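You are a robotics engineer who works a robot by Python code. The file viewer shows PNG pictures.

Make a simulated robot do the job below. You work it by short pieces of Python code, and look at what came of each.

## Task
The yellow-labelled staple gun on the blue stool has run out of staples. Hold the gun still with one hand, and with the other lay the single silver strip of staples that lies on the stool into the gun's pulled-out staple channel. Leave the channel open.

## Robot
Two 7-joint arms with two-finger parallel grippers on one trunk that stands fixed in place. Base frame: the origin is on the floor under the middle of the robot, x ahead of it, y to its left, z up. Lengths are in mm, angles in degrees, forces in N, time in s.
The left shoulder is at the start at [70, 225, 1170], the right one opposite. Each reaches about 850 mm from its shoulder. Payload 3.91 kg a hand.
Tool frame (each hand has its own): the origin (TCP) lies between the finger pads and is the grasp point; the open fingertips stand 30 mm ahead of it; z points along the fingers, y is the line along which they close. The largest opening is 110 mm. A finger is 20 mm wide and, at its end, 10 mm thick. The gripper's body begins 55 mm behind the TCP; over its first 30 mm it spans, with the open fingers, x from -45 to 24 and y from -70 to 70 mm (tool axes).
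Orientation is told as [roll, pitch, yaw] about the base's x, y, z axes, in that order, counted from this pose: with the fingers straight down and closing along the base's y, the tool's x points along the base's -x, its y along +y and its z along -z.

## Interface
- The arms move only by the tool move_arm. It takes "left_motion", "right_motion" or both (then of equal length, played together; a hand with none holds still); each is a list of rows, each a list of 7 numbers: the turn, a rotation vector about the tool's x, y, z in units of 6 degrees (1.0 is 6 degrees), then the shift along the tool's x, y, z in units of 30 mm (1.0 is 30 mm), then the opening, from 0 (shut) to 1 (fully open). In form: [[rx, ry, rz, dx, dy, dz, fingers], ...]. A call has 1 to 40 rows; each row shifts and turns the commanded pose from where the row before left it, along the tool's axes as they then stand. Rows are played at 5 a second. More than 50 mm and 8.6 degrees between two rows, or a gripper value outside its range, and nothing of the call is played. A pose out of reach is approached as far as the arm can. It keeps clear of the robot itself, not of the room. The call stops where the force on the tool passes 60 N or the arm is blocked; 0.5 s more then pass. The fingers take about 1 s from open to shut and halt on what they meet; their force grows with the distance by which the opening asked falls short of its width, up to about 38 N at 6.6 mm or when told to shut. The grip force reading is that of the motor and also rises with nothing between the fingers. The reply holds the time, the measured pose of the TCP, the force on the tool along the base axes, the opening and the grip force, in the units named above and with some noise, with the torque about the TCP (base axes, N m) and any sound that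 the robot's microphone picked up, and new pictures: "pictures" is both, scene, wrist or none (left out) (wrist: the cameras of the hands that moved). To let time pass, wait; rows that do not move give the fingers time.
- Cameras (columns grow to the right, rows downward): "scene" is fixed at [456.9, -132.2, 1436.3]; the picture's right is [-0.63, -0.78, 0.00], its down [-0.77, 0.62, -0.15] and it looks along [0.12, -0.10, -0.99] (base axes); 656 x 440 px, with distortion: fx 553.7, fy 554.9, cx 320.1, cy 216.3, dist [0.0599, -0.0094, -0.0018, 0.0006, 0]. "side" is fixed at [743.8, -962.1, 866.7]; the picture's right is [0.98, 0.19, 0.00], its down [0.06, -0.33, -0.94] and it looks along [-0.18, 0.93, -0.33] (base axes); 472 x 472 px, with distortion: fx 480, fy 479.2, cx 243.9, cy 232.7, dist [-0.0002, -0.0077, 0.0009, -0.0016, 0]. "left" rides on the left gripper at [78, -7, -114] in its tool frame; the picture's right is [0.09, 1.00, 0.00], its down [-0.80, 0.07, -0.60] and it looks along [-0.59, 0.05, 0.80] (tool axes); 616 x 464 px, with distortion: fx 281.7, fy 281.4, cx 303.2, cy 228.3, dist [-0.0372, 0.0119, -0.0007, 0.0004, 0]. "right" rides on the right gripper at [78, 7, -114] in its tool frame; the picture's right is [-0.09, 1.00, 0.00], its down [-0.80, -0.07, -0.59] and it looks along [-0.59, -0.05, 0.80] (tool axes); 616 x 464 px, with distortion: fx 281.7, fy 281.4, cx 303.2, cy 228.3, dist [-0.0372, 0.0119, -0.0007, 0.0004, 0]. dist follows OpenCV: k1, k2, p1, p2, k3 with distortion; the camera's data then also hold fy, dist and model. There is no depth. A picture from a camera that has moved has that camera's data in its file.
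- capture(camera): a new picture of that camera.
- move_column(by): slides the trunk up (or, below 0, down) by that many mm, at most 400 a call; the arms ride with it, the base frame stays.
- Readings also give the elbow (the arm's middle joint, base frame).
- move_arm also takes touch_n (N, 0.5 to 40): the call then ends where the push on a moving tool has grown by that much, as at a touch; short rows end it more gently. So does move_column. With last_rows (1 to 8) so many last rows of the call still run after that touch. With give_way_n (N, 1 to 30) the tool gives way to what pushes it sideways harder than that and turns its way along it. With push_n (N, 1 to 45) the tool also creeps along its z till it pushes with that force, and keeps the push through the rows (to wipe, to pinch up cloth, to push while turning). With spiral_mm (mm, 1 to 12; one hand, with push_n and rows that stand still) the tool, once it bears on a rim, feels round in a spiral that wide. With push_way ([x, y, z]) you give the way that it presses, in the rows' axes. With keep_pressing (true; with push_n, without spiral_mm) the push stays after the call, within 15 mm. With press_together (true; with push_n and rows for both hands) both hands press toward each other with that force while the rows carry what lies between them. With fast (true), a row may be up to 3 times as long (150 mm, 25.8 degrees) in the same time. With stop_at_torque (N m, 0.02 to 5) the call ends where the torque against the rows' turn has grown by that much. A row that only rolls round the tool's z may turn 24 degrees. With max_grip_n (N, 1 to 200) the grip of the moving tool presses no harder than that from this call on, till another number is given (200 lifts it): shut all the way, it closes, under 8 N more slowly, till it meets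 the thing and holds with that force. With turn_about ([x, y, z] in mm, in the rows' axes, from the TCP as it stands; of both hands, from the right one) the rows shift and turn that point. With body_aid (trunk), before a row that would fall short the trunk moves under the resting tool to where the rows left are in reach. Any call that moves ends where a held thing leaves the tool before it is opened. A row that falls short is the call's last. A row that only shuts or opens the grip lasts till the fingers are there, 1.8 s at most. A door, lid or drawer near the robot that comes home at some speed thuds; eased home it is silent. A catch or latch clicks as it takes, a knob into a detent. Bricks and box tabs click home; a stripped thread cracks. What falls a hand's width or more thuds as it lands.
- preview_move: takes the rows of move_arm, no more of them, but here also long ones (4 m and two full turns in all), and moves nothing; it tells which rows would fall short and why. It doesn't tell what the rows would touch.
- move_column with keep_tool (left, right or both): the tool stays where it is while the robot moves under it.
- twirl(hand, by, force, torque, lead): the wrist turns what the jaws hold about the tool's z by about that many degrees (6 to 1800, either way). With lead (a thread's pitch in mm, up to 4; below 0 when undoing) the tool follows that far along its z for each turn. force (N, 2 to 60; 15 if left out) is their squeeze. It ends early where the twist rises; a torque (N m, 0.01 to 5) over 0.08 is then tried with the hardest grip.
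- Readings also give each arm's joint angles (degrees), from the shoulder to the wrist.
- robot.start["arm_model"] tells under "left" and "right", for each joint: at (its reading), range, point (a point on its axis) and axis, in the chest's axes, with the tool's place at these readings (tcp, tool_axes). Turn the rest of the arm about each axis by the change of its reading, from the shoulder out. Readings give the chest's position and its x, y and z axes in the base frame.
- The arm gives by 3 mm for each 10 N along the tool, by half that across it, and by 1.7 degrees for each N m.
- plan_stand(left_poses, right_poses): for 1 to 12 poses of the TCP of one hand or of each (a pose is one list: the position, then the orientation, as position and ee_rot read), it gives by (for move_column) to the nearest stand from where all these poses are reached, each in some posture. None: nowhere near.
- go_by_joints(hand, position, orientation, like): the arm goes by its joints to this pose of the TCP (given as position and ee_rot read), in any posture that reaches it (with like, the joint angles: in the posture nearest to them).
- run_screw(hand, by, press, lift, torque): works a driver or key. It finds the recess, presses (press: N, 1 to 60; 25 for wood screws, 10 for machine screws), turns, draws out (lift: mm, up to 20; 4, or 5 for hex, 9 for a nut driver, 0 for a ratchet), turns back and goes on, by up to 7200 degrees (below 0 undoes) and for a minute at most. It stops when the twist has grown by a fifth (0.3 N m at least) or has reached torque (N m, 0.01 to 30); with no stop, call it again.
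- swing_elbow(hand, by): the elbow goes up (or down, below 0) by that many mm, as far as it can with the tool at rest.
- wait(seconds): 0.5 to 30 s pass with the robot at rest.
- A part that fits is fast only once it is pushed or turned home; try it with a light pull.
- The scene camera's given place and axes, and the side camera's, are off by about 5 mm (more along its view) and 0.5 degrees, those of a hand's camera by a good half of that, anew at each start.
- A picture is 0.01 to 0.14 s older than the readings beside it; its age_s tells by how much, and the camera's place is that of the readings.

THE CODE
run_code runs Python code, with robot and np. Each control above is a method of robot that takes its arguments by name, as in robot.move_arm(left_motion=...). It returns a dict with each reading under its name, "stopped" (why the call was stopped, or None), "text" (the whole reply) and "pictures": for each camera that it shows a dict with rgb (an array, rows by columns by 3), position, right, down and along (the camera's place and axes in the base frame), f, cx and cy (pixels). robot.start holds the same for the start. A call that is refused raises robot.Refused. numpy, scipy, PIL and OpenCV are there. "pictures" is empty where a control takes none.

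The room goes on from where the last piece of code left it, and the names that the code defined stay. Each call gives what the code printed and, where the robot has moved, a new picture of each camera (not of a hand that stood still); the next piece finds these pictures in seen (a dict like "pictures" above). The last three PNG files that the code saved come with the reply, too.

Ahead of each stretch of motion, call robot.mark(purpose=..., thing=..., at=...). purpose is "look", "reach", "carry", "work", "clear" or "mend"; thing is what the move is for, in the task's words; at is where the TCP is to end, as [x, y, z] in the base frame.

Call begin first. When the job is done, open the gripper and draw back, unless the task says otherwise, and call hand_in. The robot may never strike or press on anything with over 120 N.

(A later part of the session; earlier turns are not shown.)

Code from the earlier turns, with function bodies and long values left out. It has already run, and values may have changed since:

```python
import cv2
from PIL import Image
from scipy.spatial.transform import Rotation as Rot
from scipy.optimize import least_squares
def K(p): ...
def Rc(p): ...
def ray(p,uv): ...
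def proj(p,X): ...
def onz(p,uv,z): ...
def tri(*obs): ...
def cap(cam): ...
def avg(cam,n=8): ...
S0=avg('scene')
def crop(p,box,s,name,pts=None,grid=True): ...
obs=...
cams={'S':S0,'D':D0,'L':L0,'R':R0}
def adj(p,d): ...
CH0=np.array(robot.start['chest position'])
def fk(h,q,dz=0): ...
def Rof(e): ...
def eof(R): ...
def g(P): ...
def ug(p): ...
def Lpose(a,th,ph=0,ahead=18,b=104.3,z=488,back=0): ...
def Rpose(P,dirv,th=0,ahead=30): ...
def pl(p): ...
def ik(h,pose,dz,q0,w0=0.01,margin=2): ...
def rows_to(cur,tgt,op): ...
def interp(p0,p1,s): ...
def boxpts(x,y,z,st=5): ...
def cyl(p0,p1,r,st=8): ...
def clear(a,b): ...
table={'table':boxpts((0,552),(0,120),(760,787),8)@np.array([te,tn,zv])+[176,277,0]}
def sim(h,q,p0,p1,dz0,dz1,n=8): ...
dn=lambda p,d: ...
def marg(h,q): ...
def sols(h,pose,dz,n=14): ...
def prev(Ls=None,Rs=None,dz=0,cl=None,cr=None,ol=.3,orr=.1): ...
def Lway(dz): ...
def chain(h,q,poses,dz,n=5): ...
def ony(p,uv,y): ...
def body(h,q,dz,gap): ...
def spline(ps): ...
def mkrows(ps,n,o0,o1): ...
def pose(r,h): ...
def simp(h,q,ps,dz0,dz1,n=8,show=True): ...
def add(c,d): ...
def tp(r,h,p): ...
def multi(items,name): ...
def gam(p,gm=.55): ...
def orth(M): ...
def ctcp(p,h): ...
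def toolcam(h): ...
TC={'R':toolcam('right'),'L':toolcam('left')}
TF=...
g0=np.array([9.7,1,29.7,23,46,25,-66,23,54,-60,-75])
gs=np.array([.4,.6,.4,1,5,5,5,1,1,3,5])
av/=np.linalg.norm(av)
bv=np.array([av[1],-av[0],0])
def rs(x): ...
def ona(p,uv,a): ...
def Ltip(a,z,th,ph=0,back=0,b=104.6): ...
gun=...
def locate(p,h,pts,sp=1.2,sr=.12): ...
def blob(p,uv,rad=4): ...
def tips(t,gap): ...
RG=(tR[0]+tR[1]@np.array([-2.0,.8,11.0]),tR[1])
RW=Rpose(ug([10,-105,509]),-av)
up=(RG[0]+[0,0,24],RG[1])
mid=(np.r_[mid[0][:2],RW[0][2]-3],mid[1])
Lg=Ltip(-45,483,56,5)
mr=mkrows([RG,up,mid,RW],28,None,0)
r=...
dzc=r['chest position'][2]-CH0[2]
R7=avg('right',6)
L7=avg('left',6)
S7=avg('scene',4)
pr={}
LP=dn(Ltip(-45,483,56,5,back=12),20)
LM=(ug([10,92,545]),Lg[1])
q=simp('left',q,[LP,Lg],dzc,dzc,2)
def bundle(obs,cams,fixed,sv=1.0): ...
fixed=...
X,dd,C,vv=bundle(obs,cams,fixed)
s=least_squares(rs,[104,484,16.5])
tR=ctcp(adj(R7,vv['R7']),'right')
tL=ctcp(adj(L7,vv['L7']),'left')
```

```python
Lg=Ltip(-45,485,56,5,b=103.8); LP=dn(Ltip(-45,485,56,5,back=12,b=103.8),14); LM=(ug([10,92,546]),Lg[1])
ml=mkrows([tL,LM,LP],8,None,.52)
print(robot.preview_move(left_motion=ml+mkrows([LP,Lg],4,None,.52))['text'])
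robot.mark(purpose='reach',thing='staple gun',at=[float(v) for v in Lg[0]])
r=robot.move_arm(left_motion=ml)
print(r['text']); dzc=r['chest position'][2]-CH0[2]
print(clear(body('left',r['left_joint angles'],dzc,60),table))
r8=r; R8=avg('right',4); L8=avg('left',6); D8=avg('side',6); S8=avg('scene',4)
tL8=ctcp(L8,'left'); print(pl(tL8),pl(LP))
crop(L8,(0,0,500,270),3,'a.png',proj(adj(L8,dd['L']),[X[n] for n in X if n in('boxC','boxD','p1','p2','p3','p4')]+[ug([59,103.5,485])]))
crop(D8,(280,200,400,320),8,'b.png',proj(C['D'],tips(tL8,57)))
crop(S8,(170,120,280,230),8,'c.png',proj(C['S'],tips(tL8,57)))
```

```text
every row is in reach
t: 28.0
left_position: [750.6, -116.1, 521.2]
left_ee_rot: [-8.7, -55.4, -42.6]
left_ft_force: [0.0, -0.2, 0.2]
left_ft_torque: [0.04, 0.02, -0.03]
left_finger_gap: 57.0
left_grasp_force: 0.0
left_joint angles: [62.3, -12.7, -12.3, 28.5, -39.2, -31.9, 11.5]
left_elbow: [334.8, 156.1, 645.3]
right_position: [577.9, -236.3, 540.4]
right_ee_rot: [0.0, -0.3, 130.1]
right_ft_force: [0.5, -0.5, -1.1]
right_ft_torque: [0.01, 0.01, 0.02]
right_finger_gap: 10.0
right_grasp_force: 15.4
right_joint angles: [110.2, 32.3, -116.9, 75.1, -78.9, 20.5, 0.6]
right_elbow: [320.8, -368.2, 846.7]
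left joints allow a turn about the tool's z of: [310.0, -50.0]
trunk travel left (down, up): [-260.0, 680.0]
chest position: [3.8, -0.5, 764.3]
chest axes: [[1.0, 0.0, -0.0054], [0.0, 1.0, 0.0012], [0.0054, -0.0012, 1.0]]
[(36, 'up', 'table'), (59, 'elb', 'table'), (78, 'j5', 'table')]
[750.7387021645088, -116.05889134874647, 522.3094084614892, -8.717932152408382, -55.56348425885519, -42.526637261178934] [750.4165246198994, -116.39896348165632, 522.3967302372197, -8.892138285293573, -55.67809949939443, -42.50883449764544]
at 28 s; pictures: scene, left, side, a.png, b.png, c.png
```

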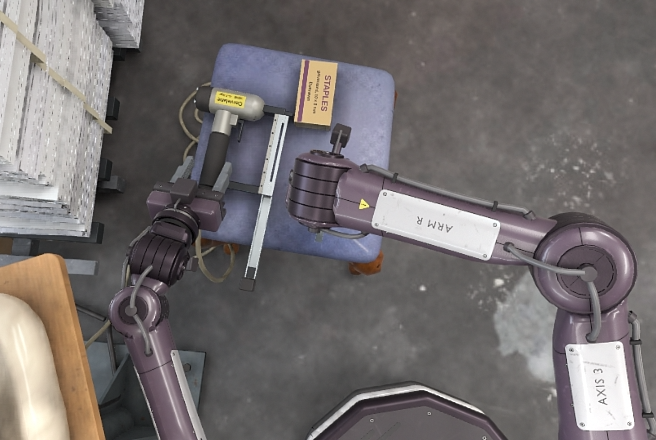

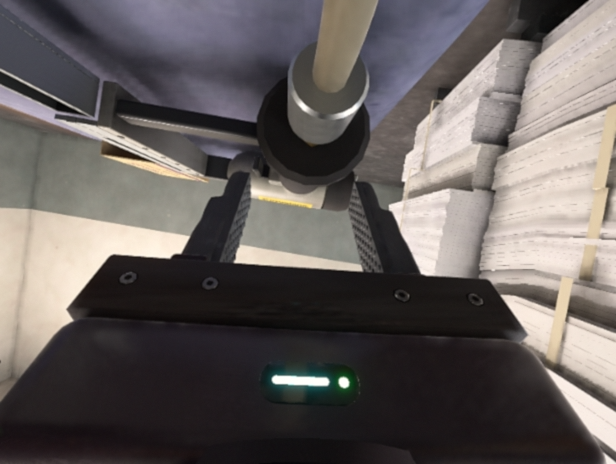

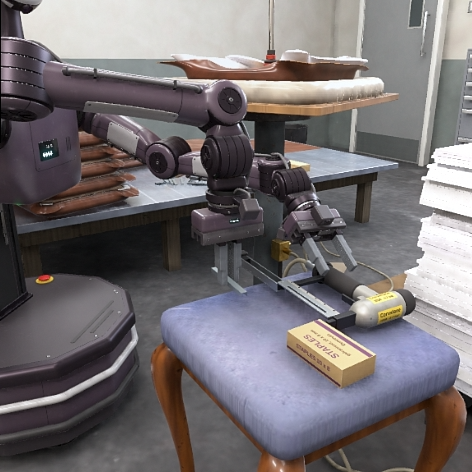

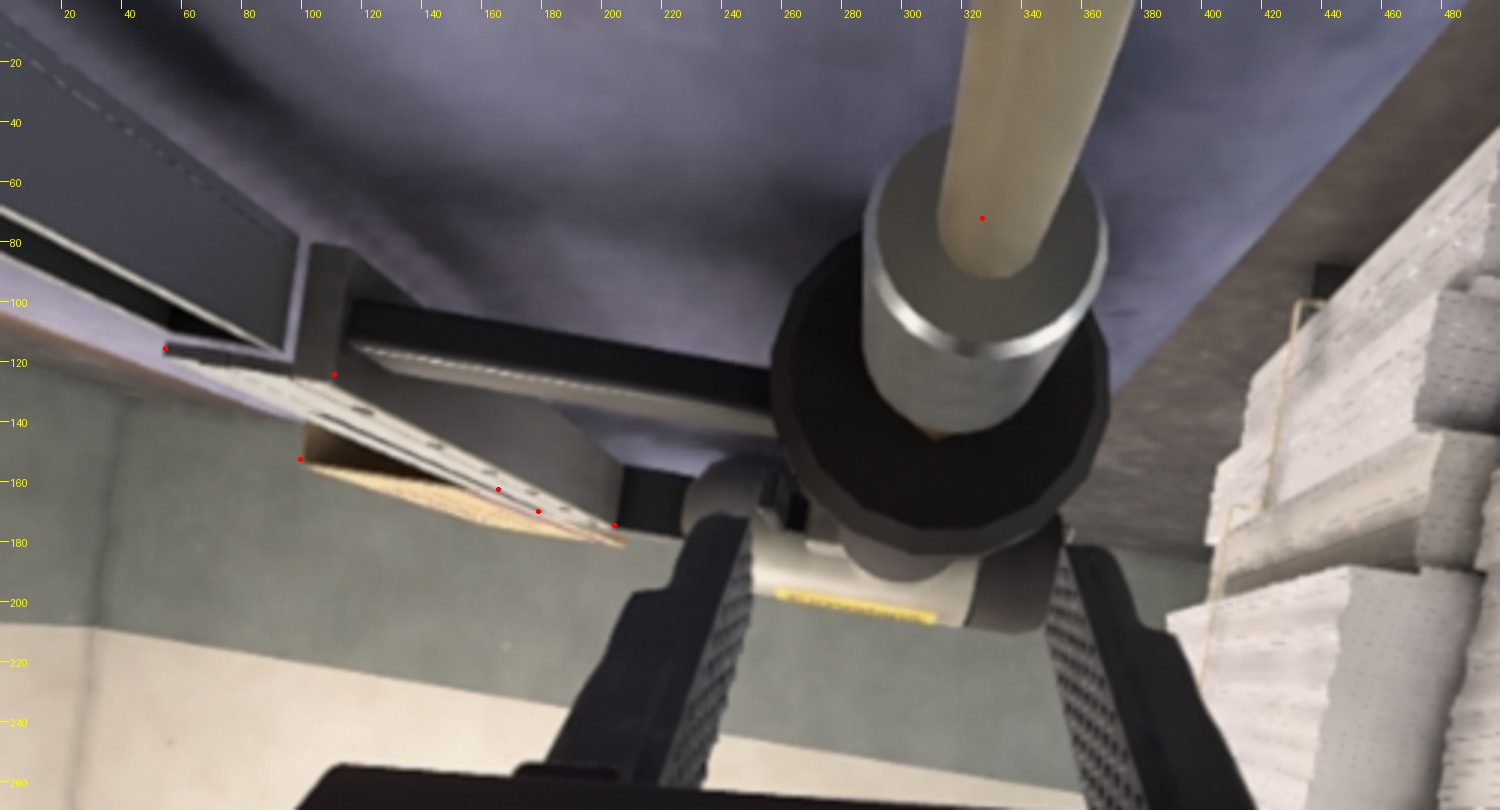

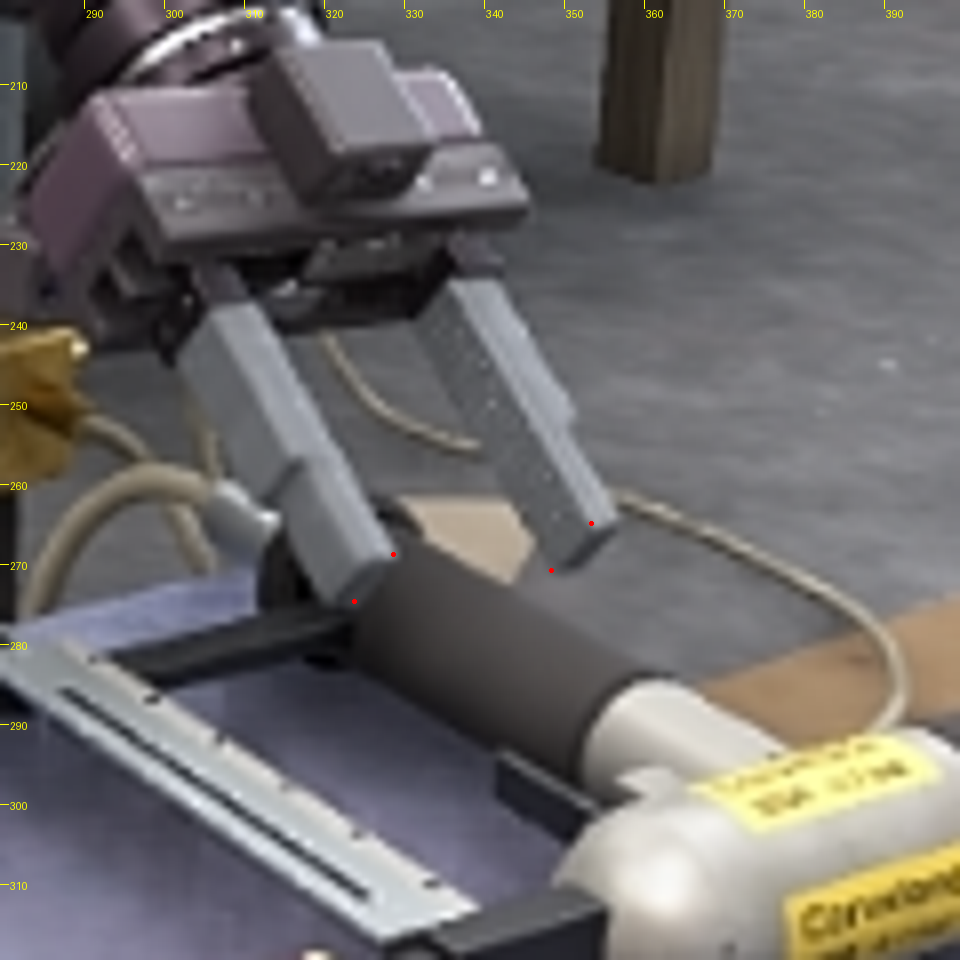

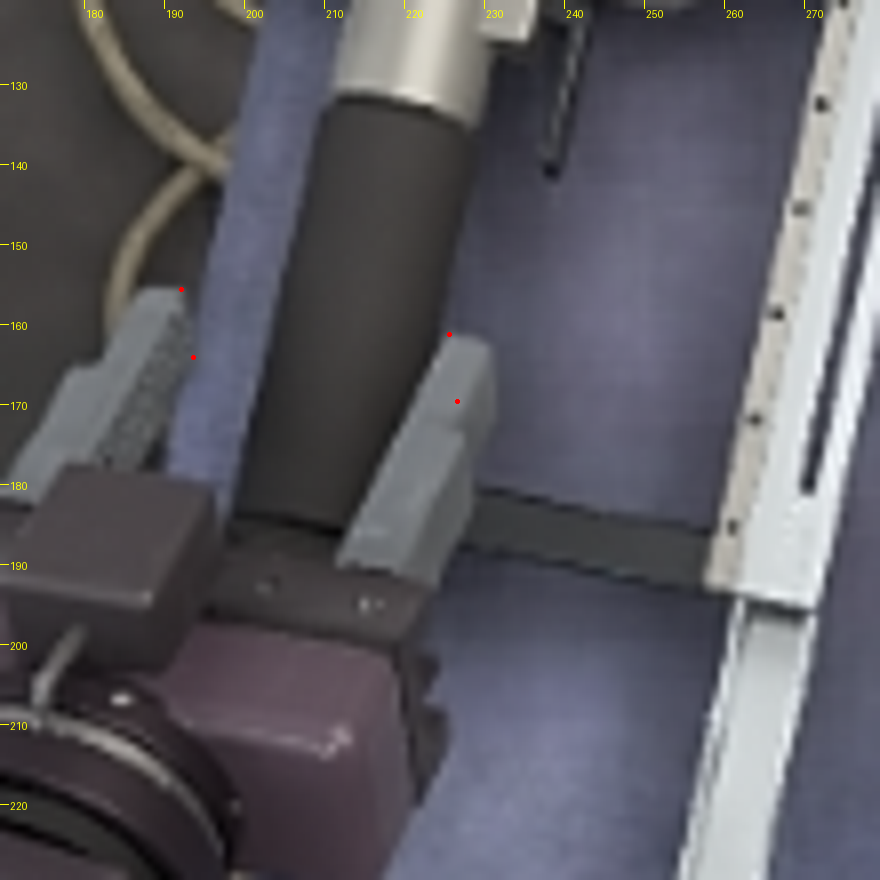

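```python
X['cc']=ug([59,103.5,485])
tL,cL=locate(L8,'left',dict(p2=(53.5,117.8),p3=(111.5,126.5),boxC=(100.5,153.7),p4=(206,175),cc=(328.5,76)))
print(pl(tL),ona(cL,(313,129),10),ona(cL,(256,125),10),ona(cL,(369.5,133),10))
ml=mkrows([tL,Lg],4,None,.45)
print(robot.preview_move(left_motion=ml)['text'])
robot.mark(purpose='reach',thing='staple gun',at=[float(v) for v in Lg[0]])
r=robot.move_arm(left_motion=ml)
print(r['text'])
e=np.array(r['left_position'])-Lg[0]; print(e)
if r['stopped'] is None and np.linalg.norm(e)<4 and np.linalg.norm(r['left_ft_force'])<3:
    r=robot.move_arm(left_motion=[[0,0,0,0,0,0,0]],max_grip_n=15)
    print(r['text'])
dzc=r['chest position'][2]-CH0[2]
print(clear(body('left',r['left_joint angles'],dzc,60),table))
```

```text
locate [-0.04 -1.63  1.04  0.12  0.21  0.06] [ 0.78  0.19 -0.56 -0.08 -0.08 -0.32 -0.85  0.53  0.11 -0.15]
[750.9439610062093, -117.36097134368484, 521.1092001974091, -8.82767023465785, -55.71103772885392, -42.6214822908186] [ 10.   103.58 482.84] [ 10.    80.12 485.38] [ 10.   127.33 480.17]
every row is in reach
t: 30.0
left_position: [755.3, -123.5, 500.8]
left_ee_rot: [-9.6, -55.3, -41.8]
left_ft_force: [-0.3, 2.0, 0.2]
left_ft_torque: [0.03, 0.01, 0.03]
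left_finger_gap: 49.6
left_grasp_force: 0.1
left_joint angles: [67.6, -14.9, -10.3, 15.2, -35.7, -26.3, 5.7]
left_elbow: [344.8, 144.1, 672.8]
right_position: [577.9, -236.4, 540.3]
right_ee_rot: [0.0, -0.3, 130.1]
right_ft_force: [0.4, 0.1, 1.4]
right_ft_torque: [0.01, -0.03, 0.0]
right_finger_gap: 10.0
right_grasp_force: 15.5
right_joint angles: [110.2, 32.3, -116.9, 75.1, -78.9, 20.5, 0.6]
right_elbow: [320.8, -368.2, 846.7]
left joints allow a turn about the tool's z of: [180.0, -50.0]
trunk travel left (down, up): [-260.0, 680.0]
chest position: [3.9, -0.6, 764.3]
chest axes: [[1.0, 0.0, -0.0055], [0.0, 1.0, 0.0013], [0.0055, -0.0013, 1.0]]
[-1.08  0.88 -0.91]
t: 31.5
left_position: [755.3, -123.1, 500.3]
left_ee_rot: [-9.5, -55.3, -41.8]
left_ft_force: [-0.9, 0.0, 0.9]
left_mean force: [0.04, 0.42, -0.04]
left_ft_torque: [0.03, 0.01, 0.1]
left_finger_gap: 34.9
left_grasp_force: 15.4
left_joint angles: [67.4, -14.8, -10.5, 15.6, -35.6, -26.4, 5.9]
left_elbow: [343.3, 143.4, 673.9]
right_position: [577.9, -236.3, 540.3]
right_ee_rot: [0.0, -0.3, 130.2]
right_ft_force: [-1.3, -0.5, -0.3]
right_mean force: [-0.02, -0.08, -0.02]
right_ft_torque: [-0.01, 0.01, 0.01]
right_finger_gap: 10.0
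right_grasp_force: 16.2
right_joint angles: [110.2, 32.4, -116.9, 75.1, -78.9, 20.5, 0.6]
right_elbow: [320.8, -368.2, 846.7]
left joints allow a turn about the tool's z of: [180.0, -50.0]
trunk travel left (down, up): [-260.0, 680.0]
chest position: [3.9, -0.5, 764.3]
chest axes: [[1.0, 0.0001, -0.0055], [-0.0001, 1.0, 0.0012], [0.0055, -0.0012, 1.0]]
[(35, 'elb', 'table'), (36, 'up', 'table'), (66, 'fore', 'table')]
at 32 s; pictures: scene, left, side
```

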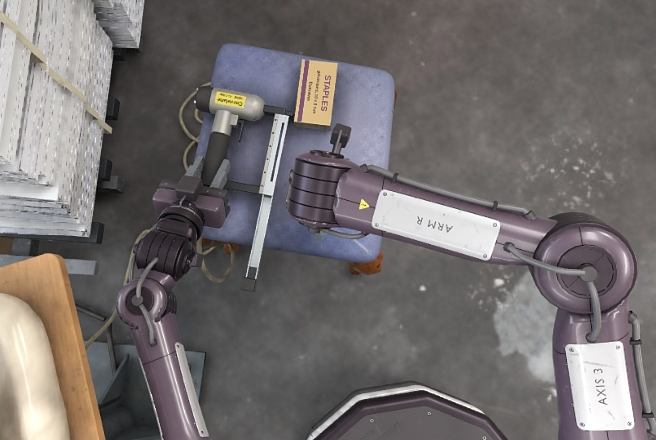

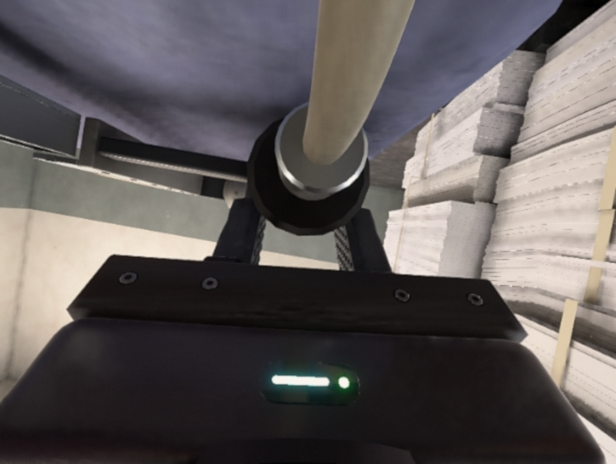

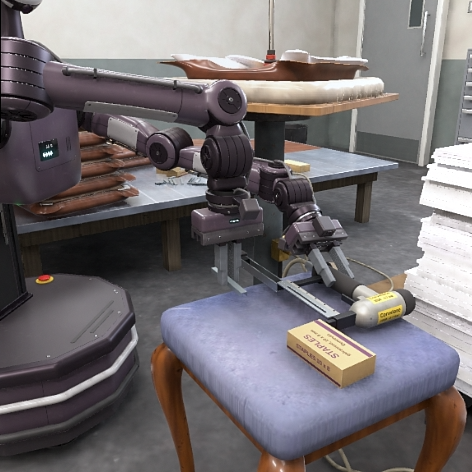

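```python
r9=r; R9=avg('right',6); L9=avg('left',6); D9=avg('side',8); S9=avg('scene',8)
print('gun shift S',[np.round(np.array(blob(S9,obs[n]['S'],2))-blob(S0,obs[n]['S'],2),2) for n in('r1','r6')])
print('gun shift R',[np.round(np.array(blob(R9,obs[n]['R7']))-blob(R8,obs[n]['R7']),2) for n in('r4','r5','r6')])
crop(D9,(200,210,400,330),6,'b.png'); crop(S9,(170,120,280,300),7,'c.png'); crop(gam(L9),(0,40,420,280),3,'a.png')
```

```text
gun shift S [array([ 0.09, -0.26]), array([ 0.38, -0.17])]
gun shift R [array([ 0.82, -1.29]), array([ 0.97, -1.28]), array([ 1.05, -1.04])]
at 32 s; pictures: b.png, c.png, a.png
```

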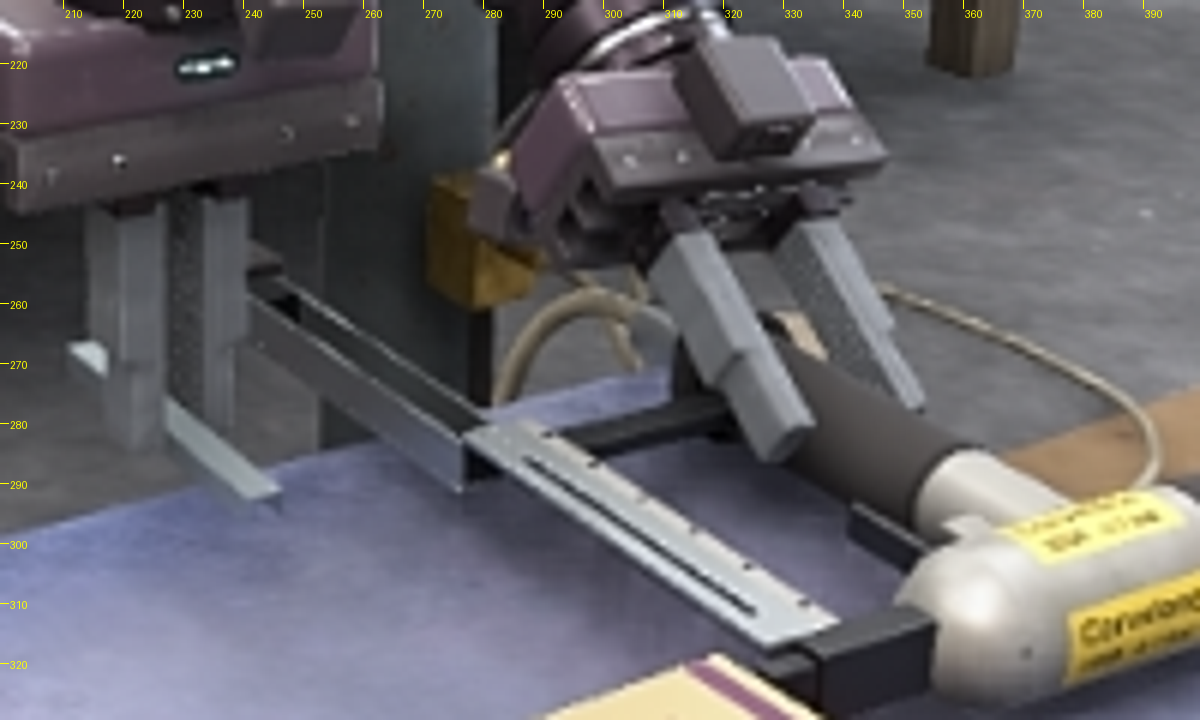

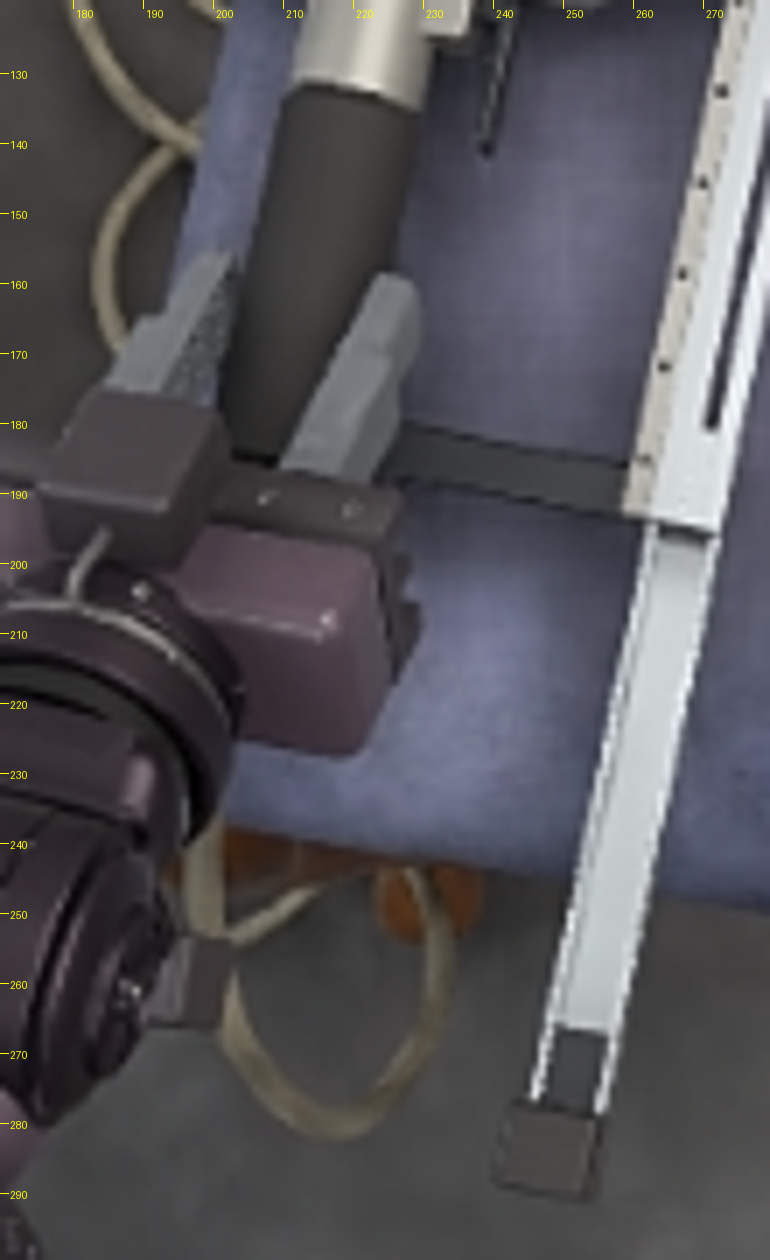

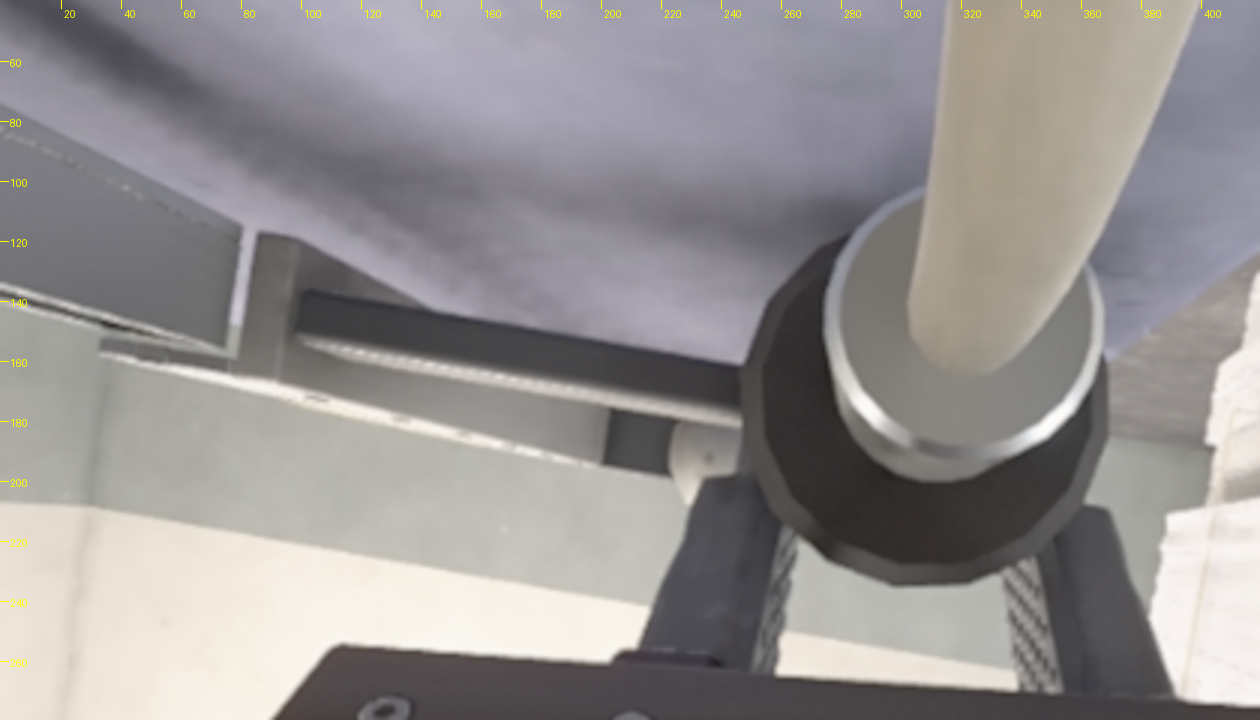

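```python
Rz=Rot.from_euler('z',0.42,degrees=True).as_matrix()
av2=Rz@av; cen=ug([62.5,-2.1,0])
RH=Rpose([cen[0],cen[1],501.5],-av2); RF=Rpose([cen[0],cen[1],492.5],-av2)
RM=(ug([48,-40,539]),RH[1])
mr=mkrows([tR,RM,RH],9,None,0)
print(robot.preview_move(right_motion=mr+mkrows([RH,RF],3,None,0))['text'])
def body2(h,P,q0,gap):
    q,e,er=ik(h,P,dzc,q0,margin=.1); return body(h,q,dzc,gap),q
bl,_=body2('left',ctcp(L9,'left'),r['left_joint angles'],35); q=np.array(r['right_joint angles'])
for P_ in (RM,RH,RF):
    br,q=body2('right',P_,q,20); print(q.round(),clear(bl,br))
```

```text
every row is in reach
[ 106.   19. -115.   63.  -80.   22.    2.] [(46, 'body', 'body'), (65, 'fl', 'body'), (66, 'j6', 'body')]
[ 106.    9. -122.   54.  -76.   30.    3.] [(10, 'body', 'body'), (26, 'fl', 'body'), (26, 'j6', 'body')]
[ 105.    9. -122.   54.  -75.   30.    4.] [(6, 'body', 'body'), (24, 'fl', 'body'), (26, 'j6', 'body')]
at 32 s; pictures: scene, side
```

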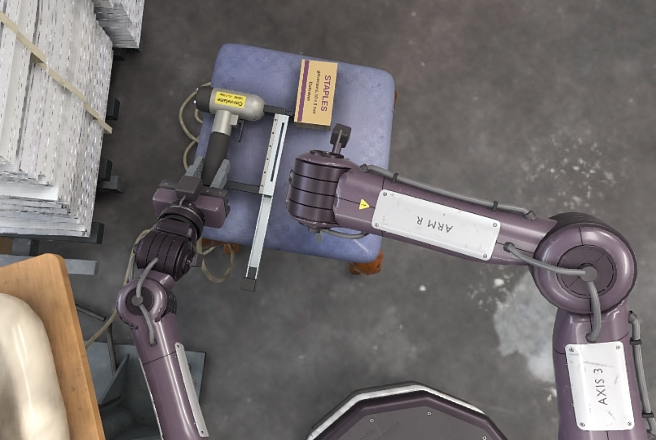

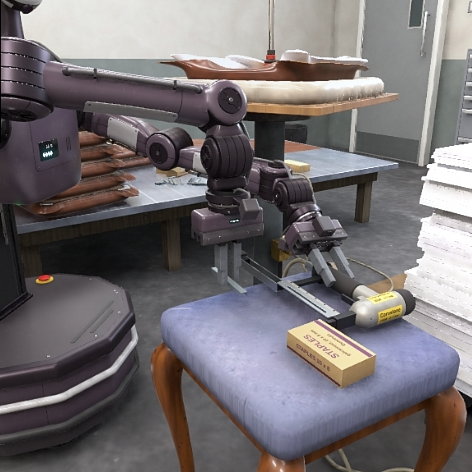

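```python
robot.mark(purpose='carry',thing='strip of staples',at=[float(v) for v in RF[0]])
r=robot.move_arm(right_motion=mr)
print(r['text']); print(pl(RH))
ra=r; Ra=avg('right',8); La=avg('left',6); Db=avg('side',8)
print(pl(ctcp(Ra,'right')))
crop(Ra,(225,0,365,280),5,'a.png'); crop(Db,(220,200,320,310),10,'b.png'); crop(gam(La),(0,60,160,240),6,'c.png')
```

```text
t: 33.8
left_position: [755.3, -123.1, 500.3]
left_ee_rot: [-9.7, -55.3, -41.7]
left_ft_force: [-0.5, 0.2, 0.5]
left_ft_torque: [0.03, 0.07, 0.05]
left_finger_gap: 34.9
left_grasp_force: 15.4
left_joint angles: [66.5, -15.1, -8.5, 16.8, -35.0, -28.0, 4.1]
left_elbow: [345.0, 145.0, 670.3]
right_position: [620.7, -129.3, 528.5]
right_ee_rot: [0.1, 0.1, 130.1]
right_ft_force: [0.1, 0.1, -0.3]
right_ft_torque: [-0.01, 0.01, 0.01]
right_finger_gap: 10.0
right_grasp_force: 16.2
right_joint angles: [107.3, 9.9, -122.7, 56.5, -74.1, 30.0, 5.8]
right_elbow: [357.7, -258.0, 842.8]
right joints allow a turn about the tool's z of: [170.0, -190.0]
trunk travel left (down, up): [-260.0, 680.0]
chest position: [4.4, -0.0, 764.5]
chest axes: [[1.0, 0.0, -0.0058], [0.0, 1.0, 0.0007], [0.0058, -0.0007, 1.0]]
[621.0373792623444, -130.3998279774548, 531.5, 0.0, 0.0, 130.5485606362752]
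[623.1656583599031, -129.67766042509984, 528.2860009806993, 0.03597096767380416, -0.06632855099245379, 130.10662427121278]
at 34 s; pictures: scene, right, side, a.png, b.png, c.png
```

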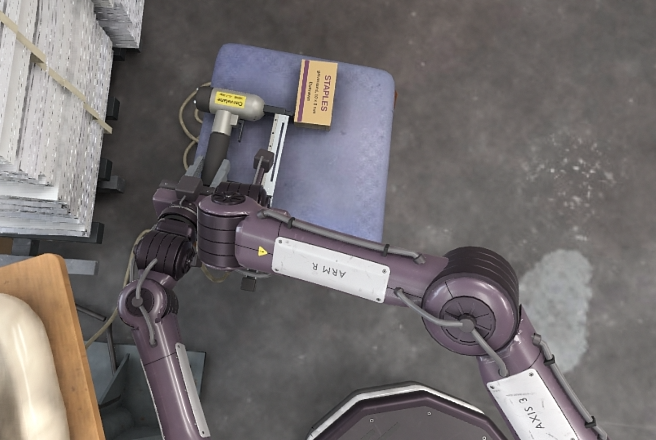

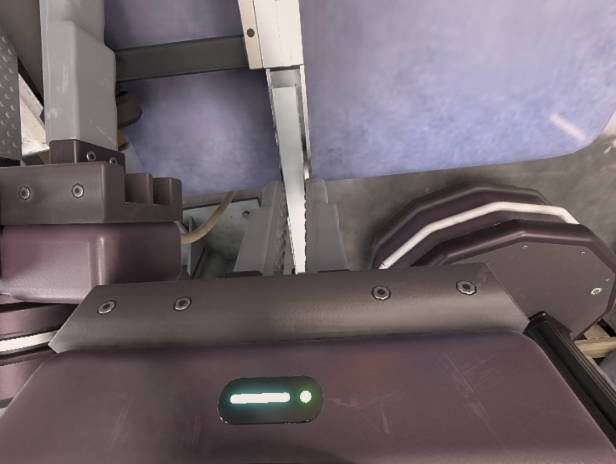

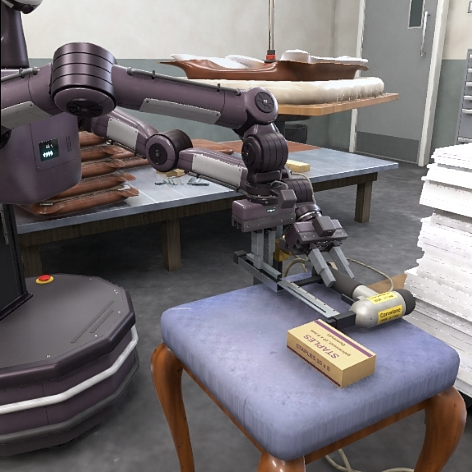

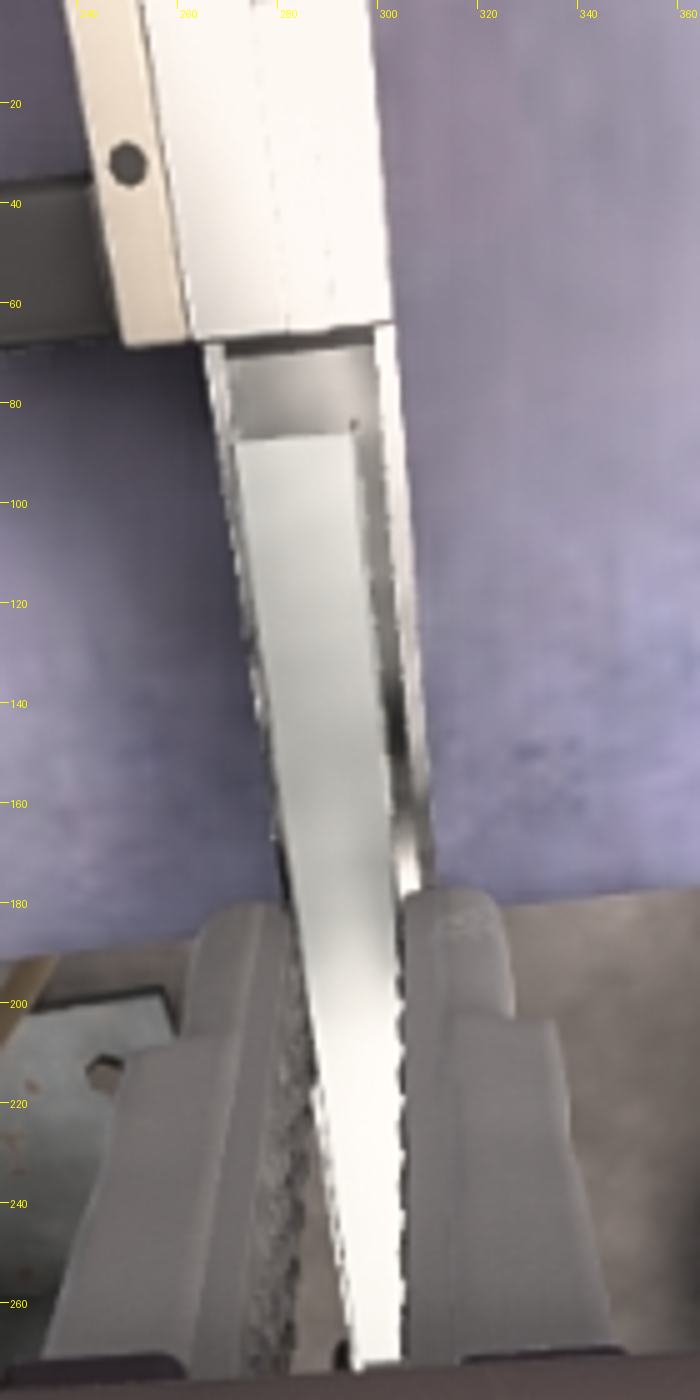

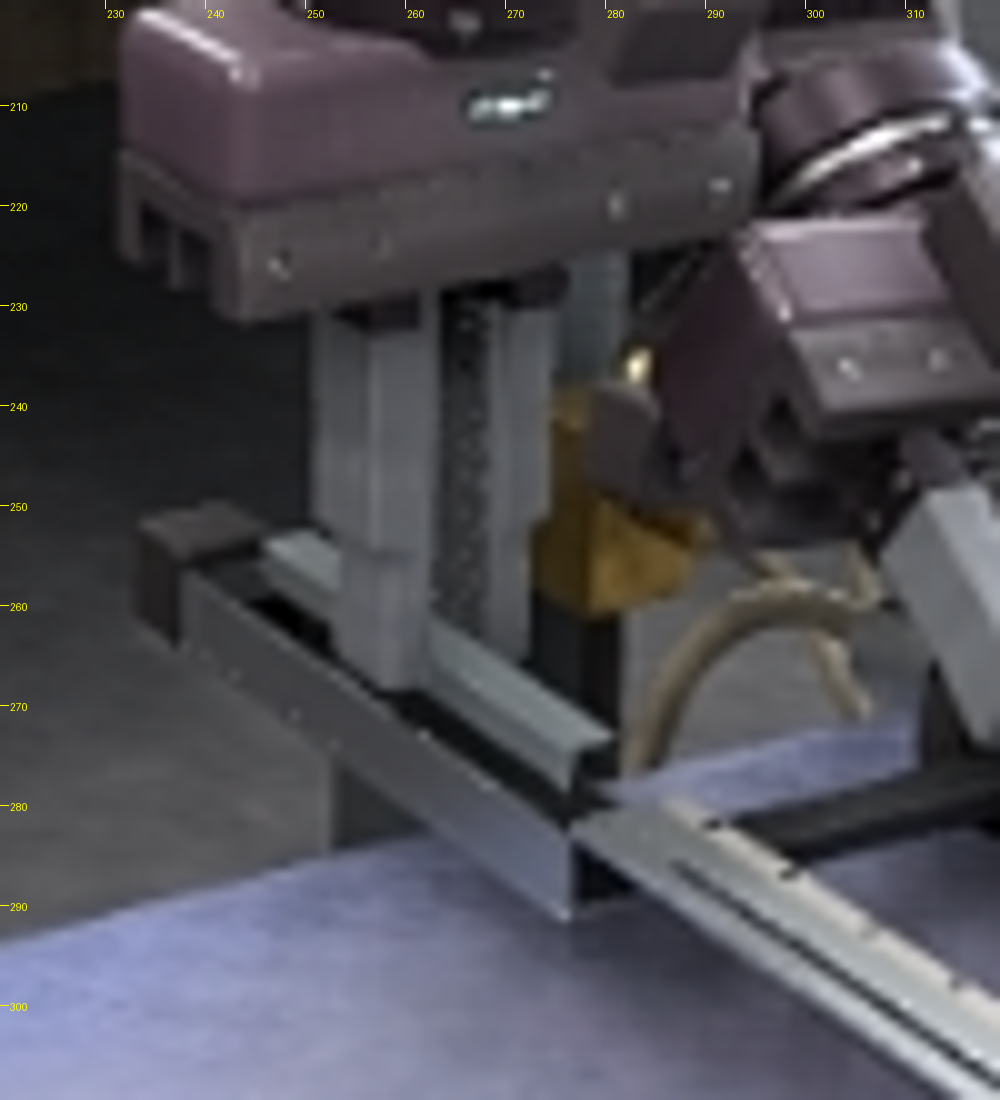

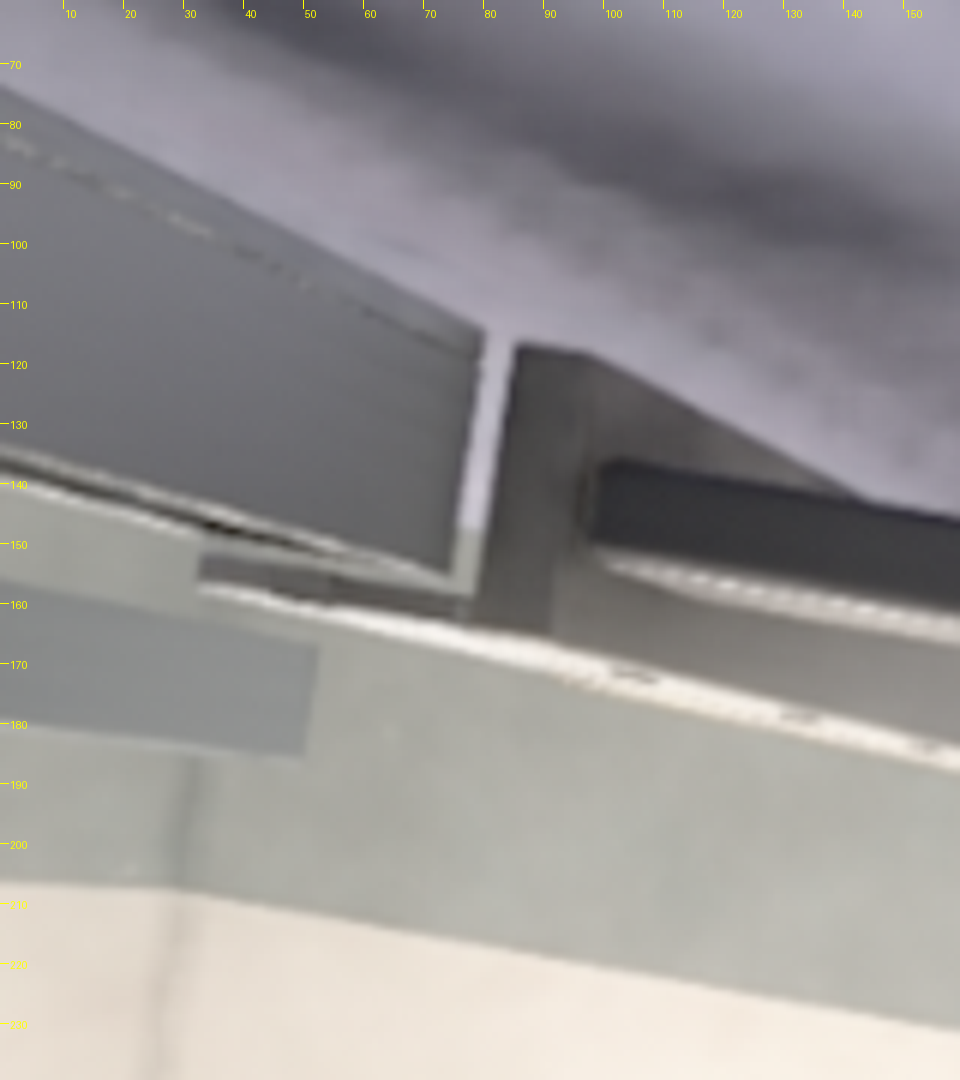

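```python
from scipy.ndimage import map_coordinates, gaussian_filter1d
TCc=adj(TC['R'],dd['R'])
def prof(p,x0,x1,z,ys):
    xs=np.linspace(x0,x1,25); XX,YY=np.meshgrid(xs,ys)
    uv=proj(TCc,np.c_[XX.ravel(),YY.ravel(),np.full(XX.size,z)])
    return map_coordinates(p['f32'].mean(2),[uv[:,1],uv[:,0]],order=3).reshape(XX.shape).mean(1)
def edges(p,x0,x1,z,th=12):
    ys=np.arange(-13,13,.05); v=gaussian_filter1d(prof(p,x0,x1,z,ys),2,order=1)/.05
    return [(round(float(ys[i]),2),int(v[i])) for i in range(1,len(ys)-1) if abs(v[i])>th and abs(v[i])>=abs(v[i-1]) and abs(v[i])>abs(v[i+1])]
def rect(p,z,name,s=10):
    xs=np.arange(80,-60,-1/s); ys=np.arange(-18,18,1/s); YY,XX=np.meshgrid(ys,xs)
    uv=proj(TCc,np.c_[XX.ravel(),YY.ravel(),np.full(XX.size,z)]).astype(np.float32)
    im=cv2.remap(p['rgb'],uv[:,0].reshape(XX.shape),uv[:,1].reshape(XX.shape),cv2.INTER_CUBIC)
    for y in (-9,-7,7,9): im[::6,int((y+18)*s)]=[255,0,0]
    Image.fromarray(im).save(name)
print('strip (free view)')
for x in ((45,53),(30,40),(14,24),(-30,-20),(-50,-40)): print(x,edges(R9,*x,24.5,25),'|',edges(Ra,*x,24.5,25))
print('walls')
for x in ((57,61),(45,53),(30,40),(14,24),(-30,-20),(-50,-40),(-64,-54)): print(x,edges(Ra,*x,38.3,25))
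print('strip end',onz(TCc,(271.4,87.5),24.5),onz(TCc,(295.4,85.6),24.5))
print('plate',[onz(TCc,uv,35.6) for uv in ((303,64),(249,68.8),blob(Ra,(250,32),7))])
cLa=adj(La,dd['L'])
def onb(p,uv,b):
    o,d=ray(p,uv); t=(b-g(o)[1])/(d@bv); return g(o+t*d)
for nm,xy,b in [('wall top',(452,574),7.7),('wall top',(0,443),7.7),('wall bot',(484,331),7.7),('floor',(478,357),7.7),('strip bot',(319,646),4.2),('strip top',(303,758),4.2),('strip bot',(0,580),4.2),('strip top',(0,722),4.2)]:
    print(nm,onb(cLa,(xy[0]/6-.5,60+xy[1]/6-.5),b))
rect(Ra,38.3,'a.png')
```

```text
strip (free view)
(45, 53) [(5.0, -99), (5.75, 40)] | [(-6.75, 126), (-6.15, -32), (-5.35, 92), (4.95, -72), (5.8, -61), (7.8, 138), (9.8, -159)]
(30, 40) [(5.05, -50), (5.85, 26)] | [(-6.7, 89), (-6.05, -29), (-5.3, 100), (5.85, -110), (7.95, 187), (9.75, -104)]
(14, 24) [(-5.7, 27)] | [(-6.55, -45), (-5.55, 131), (5.65, -40), (7.95, -53), (9.75, 47)]
(-30, -20) [(-5.55, 144), (2.85, -152), (4.25, 28)] | [(-11.25, -25), (-6.5, 101), (-5.2, 71), (2.85, -154), (4.25, 38)]
(-50, -40) [(-12.6, 25), (-5.4, 145), (1.65, -143), (2.65, 31)] | [(-6.3, 137), (-4.95, 54), (1.6, -146), (2.7, 30)]
walls
(57, 61) [(-8.55, 267), (-7.85, -52), (-7.4, 45), (-6.75, -105), (6.85, -25), (7.65, 146), (9.6, -207), (10.3, 28)]
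(45, 53) [(-8.6, 105), (-6.9, 101), (4.55, -66), (5.3, -54), (7.6, 127), (9.65, -176)]
(30, 40) [(-8.45, 62), (-6.95, 101), (5.2, -83), (7.6, 150), (9.65, -87)]
(14, 24) [(-7.15, 94), (5.4, -138), (7.8, 82)]
(-30, -20) [(-8.2, 139), (-6.55, 68), (2.95, -155), (4.05, 31)]
(-50, -40) [(-8.2, 124), (-7.4, -27), (-6.65, 97), (1.4, -131), (2.85, 32)]
(-64, -54) [(-8.0, 131), (-6.5, 52), (0.2, -110)]
strip end [56.96 -5.21 24.5 ] [56.82  5.44 24.5 ]
plate [array([63.82,  9.38, 35.6 ]), array([ 64.02, -15.65,  35.6 ]), array([ 77.85, -12.48,  35.6 ])]
wall top [  2.46   7.7  489.56]
wall top [ 32.72   7.7  489.62]
wall bot [  2.9    7.7  473.04]
floor [  3.07   7.7  474.87]
strip bot [  8.03   4.2  496.13]
strip top [  8.01   4.2  503.5 ]
strip bot [ 28.33   4.2  496.24]
strip top [ 27.34   4.2  503.72]
at 34 s; pictures: a.png
```

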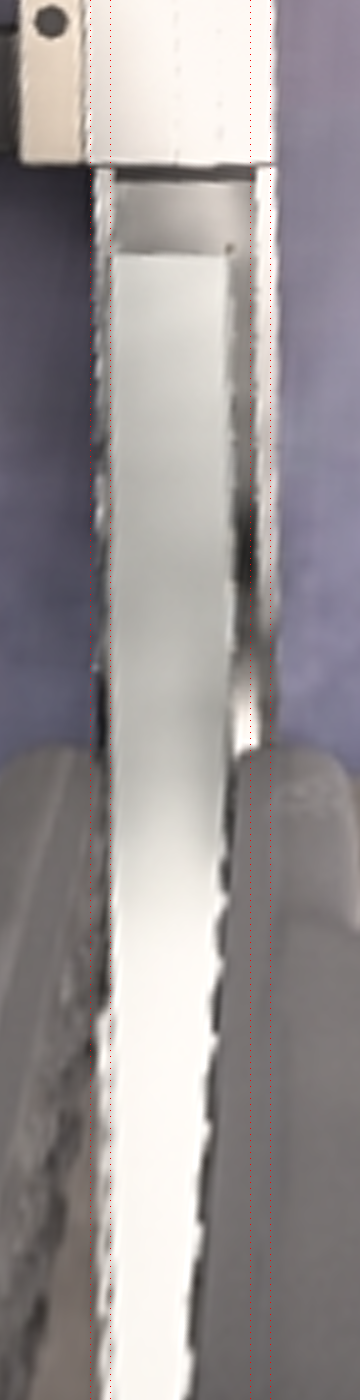

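```python
I=(np.zeros(3),np.eye(3)); T=(np.array([0,.6,7.9]),Rot.from_euler('z',-.2,degrees=True).as_matrix())
mr=mkrows([I,T],4,None,0)
robot.mark(purpose='carry',thing='strip of staples',at=[float(v) for v in np.array(r['right_position'])+[0,0,-7.9]])
r=robot.move_arm(right_motion=mr,touch_n=4)
print(r['text'])
rb=r; Rb=avg('right',8); Lb=avg('left',6); Dc=avg('side',8)
print(pl(ctcp(Rb,'right')))
print('strip')
for x in ((45,53),(30,40),(-30,-20),(-50,-40)): print(x,edges(Rb,*x,24.5,25))
print('walls')
for x in ((58,61),(45,53),(30,40),(-30,-20),(-50,-40)): print(x,edges(Rb,*x,30.5,25))
crop(Rb,(225,30,365,280),5,'a.png'); crop(Dc,(220,200,320,310),10,'b.png'); crop(gam(Lb),(0,60,160,240),6,'c.png')
```

```text
t: 34.9
left_position: [755.3, -123.1, 500.3]
left_ee_rot: [-9.7, -55.3, -41.7]
left_ft_force: [-1.3, 0.2, 0.6]
left_ft_torque: [0.04, 0.04, 0.02]
left_finger_gap: 34.9
left_grasp_force: 14.8
left_joint angles: [66.5, -15.1, -8.4, 16.8, -35.0, -28.0, 4.1]
left_elbow: [345.0, 145.0, 670.3]
right_position: [621.4, -128.7, 522.5]
right_ee_rot: [0.0, 0.1, 130.7]
right_ft_force: [0.0, -0.2, -0.3]
right_ft_torque: [0.01, -0.01, 0.0]
right_finger_gap: 10.0
right_grasp_force: 15.6
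right_joint angles: [106.5, 10.0, -122.9, 56.4, -73.4, 29.6, 5.5]
right_elbow: [361.0, -260.9, 840.8]
right joints allow a turn about the tool's z of: [170.0, -190.0]
trunk travel left (down, up): [-260.0, 680.0]
chest position: [4.4, -0.0, 764.5]
chest axes: [[1.0, 0.0, -0.0058], [0.0, 1.0, 0.0007], [0.0058, -0.0007, 1.0]]
[624.0052941997094, -130.31612889585563, 521.4148599317418, -0.038983544254732494, -0.15400756662813953, 130.69744508296577]
strip
(45, 53) [(-7.15, 124), (-6.45, -29), (-5.35, 89), (5.2, -91), (8.15, 163), (10.15, -147)]
(30, 40) [(-7.2, 103), (-5.25, 91), (5.7, -119), (8.15, 177), (9.95, -121)]
(-30, -20) [(-7.3, 166), (-6.15, -114), (-5.2, 92), (2.85, -151), (4.25, 34)]
(-50, -40) [(-7.4, 150), (-6.05, -118), (-5.15, 111), (1.6, -145), (2.7, 31)]
walls
(58, 61) [(-7.85, 289), (-7.2, -59), (-6.7, 37), (-6.0, -123), (-4.4, 30), (8.25, 139), (10.15, -229)]
(45, 53) [(-7.9, 120), (-7.15, -27), (-6.0, 89), (4.95, -95), (8.1, 148), (10.15, -148)]
(30, 40) [(-8.0, 84), (-5.95, 96), (5.45, -107), (8.05, 174), (8.8, -29), (9.3, 26), (10.0, -111)]
(-30, -20) [(-8.05, 147), (-6.75, -93), (-5.75, 90), (3.05, -173), (4.05, 47)]
(-50, -40) [(-12.1, 25), (-8.15, 134), (-6.75, -139), (-5.85, 136), (1.45, -201), (2.5, 42)]
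at 35 s; pictures: scene, right, side, a.png, b.png, c.png
```

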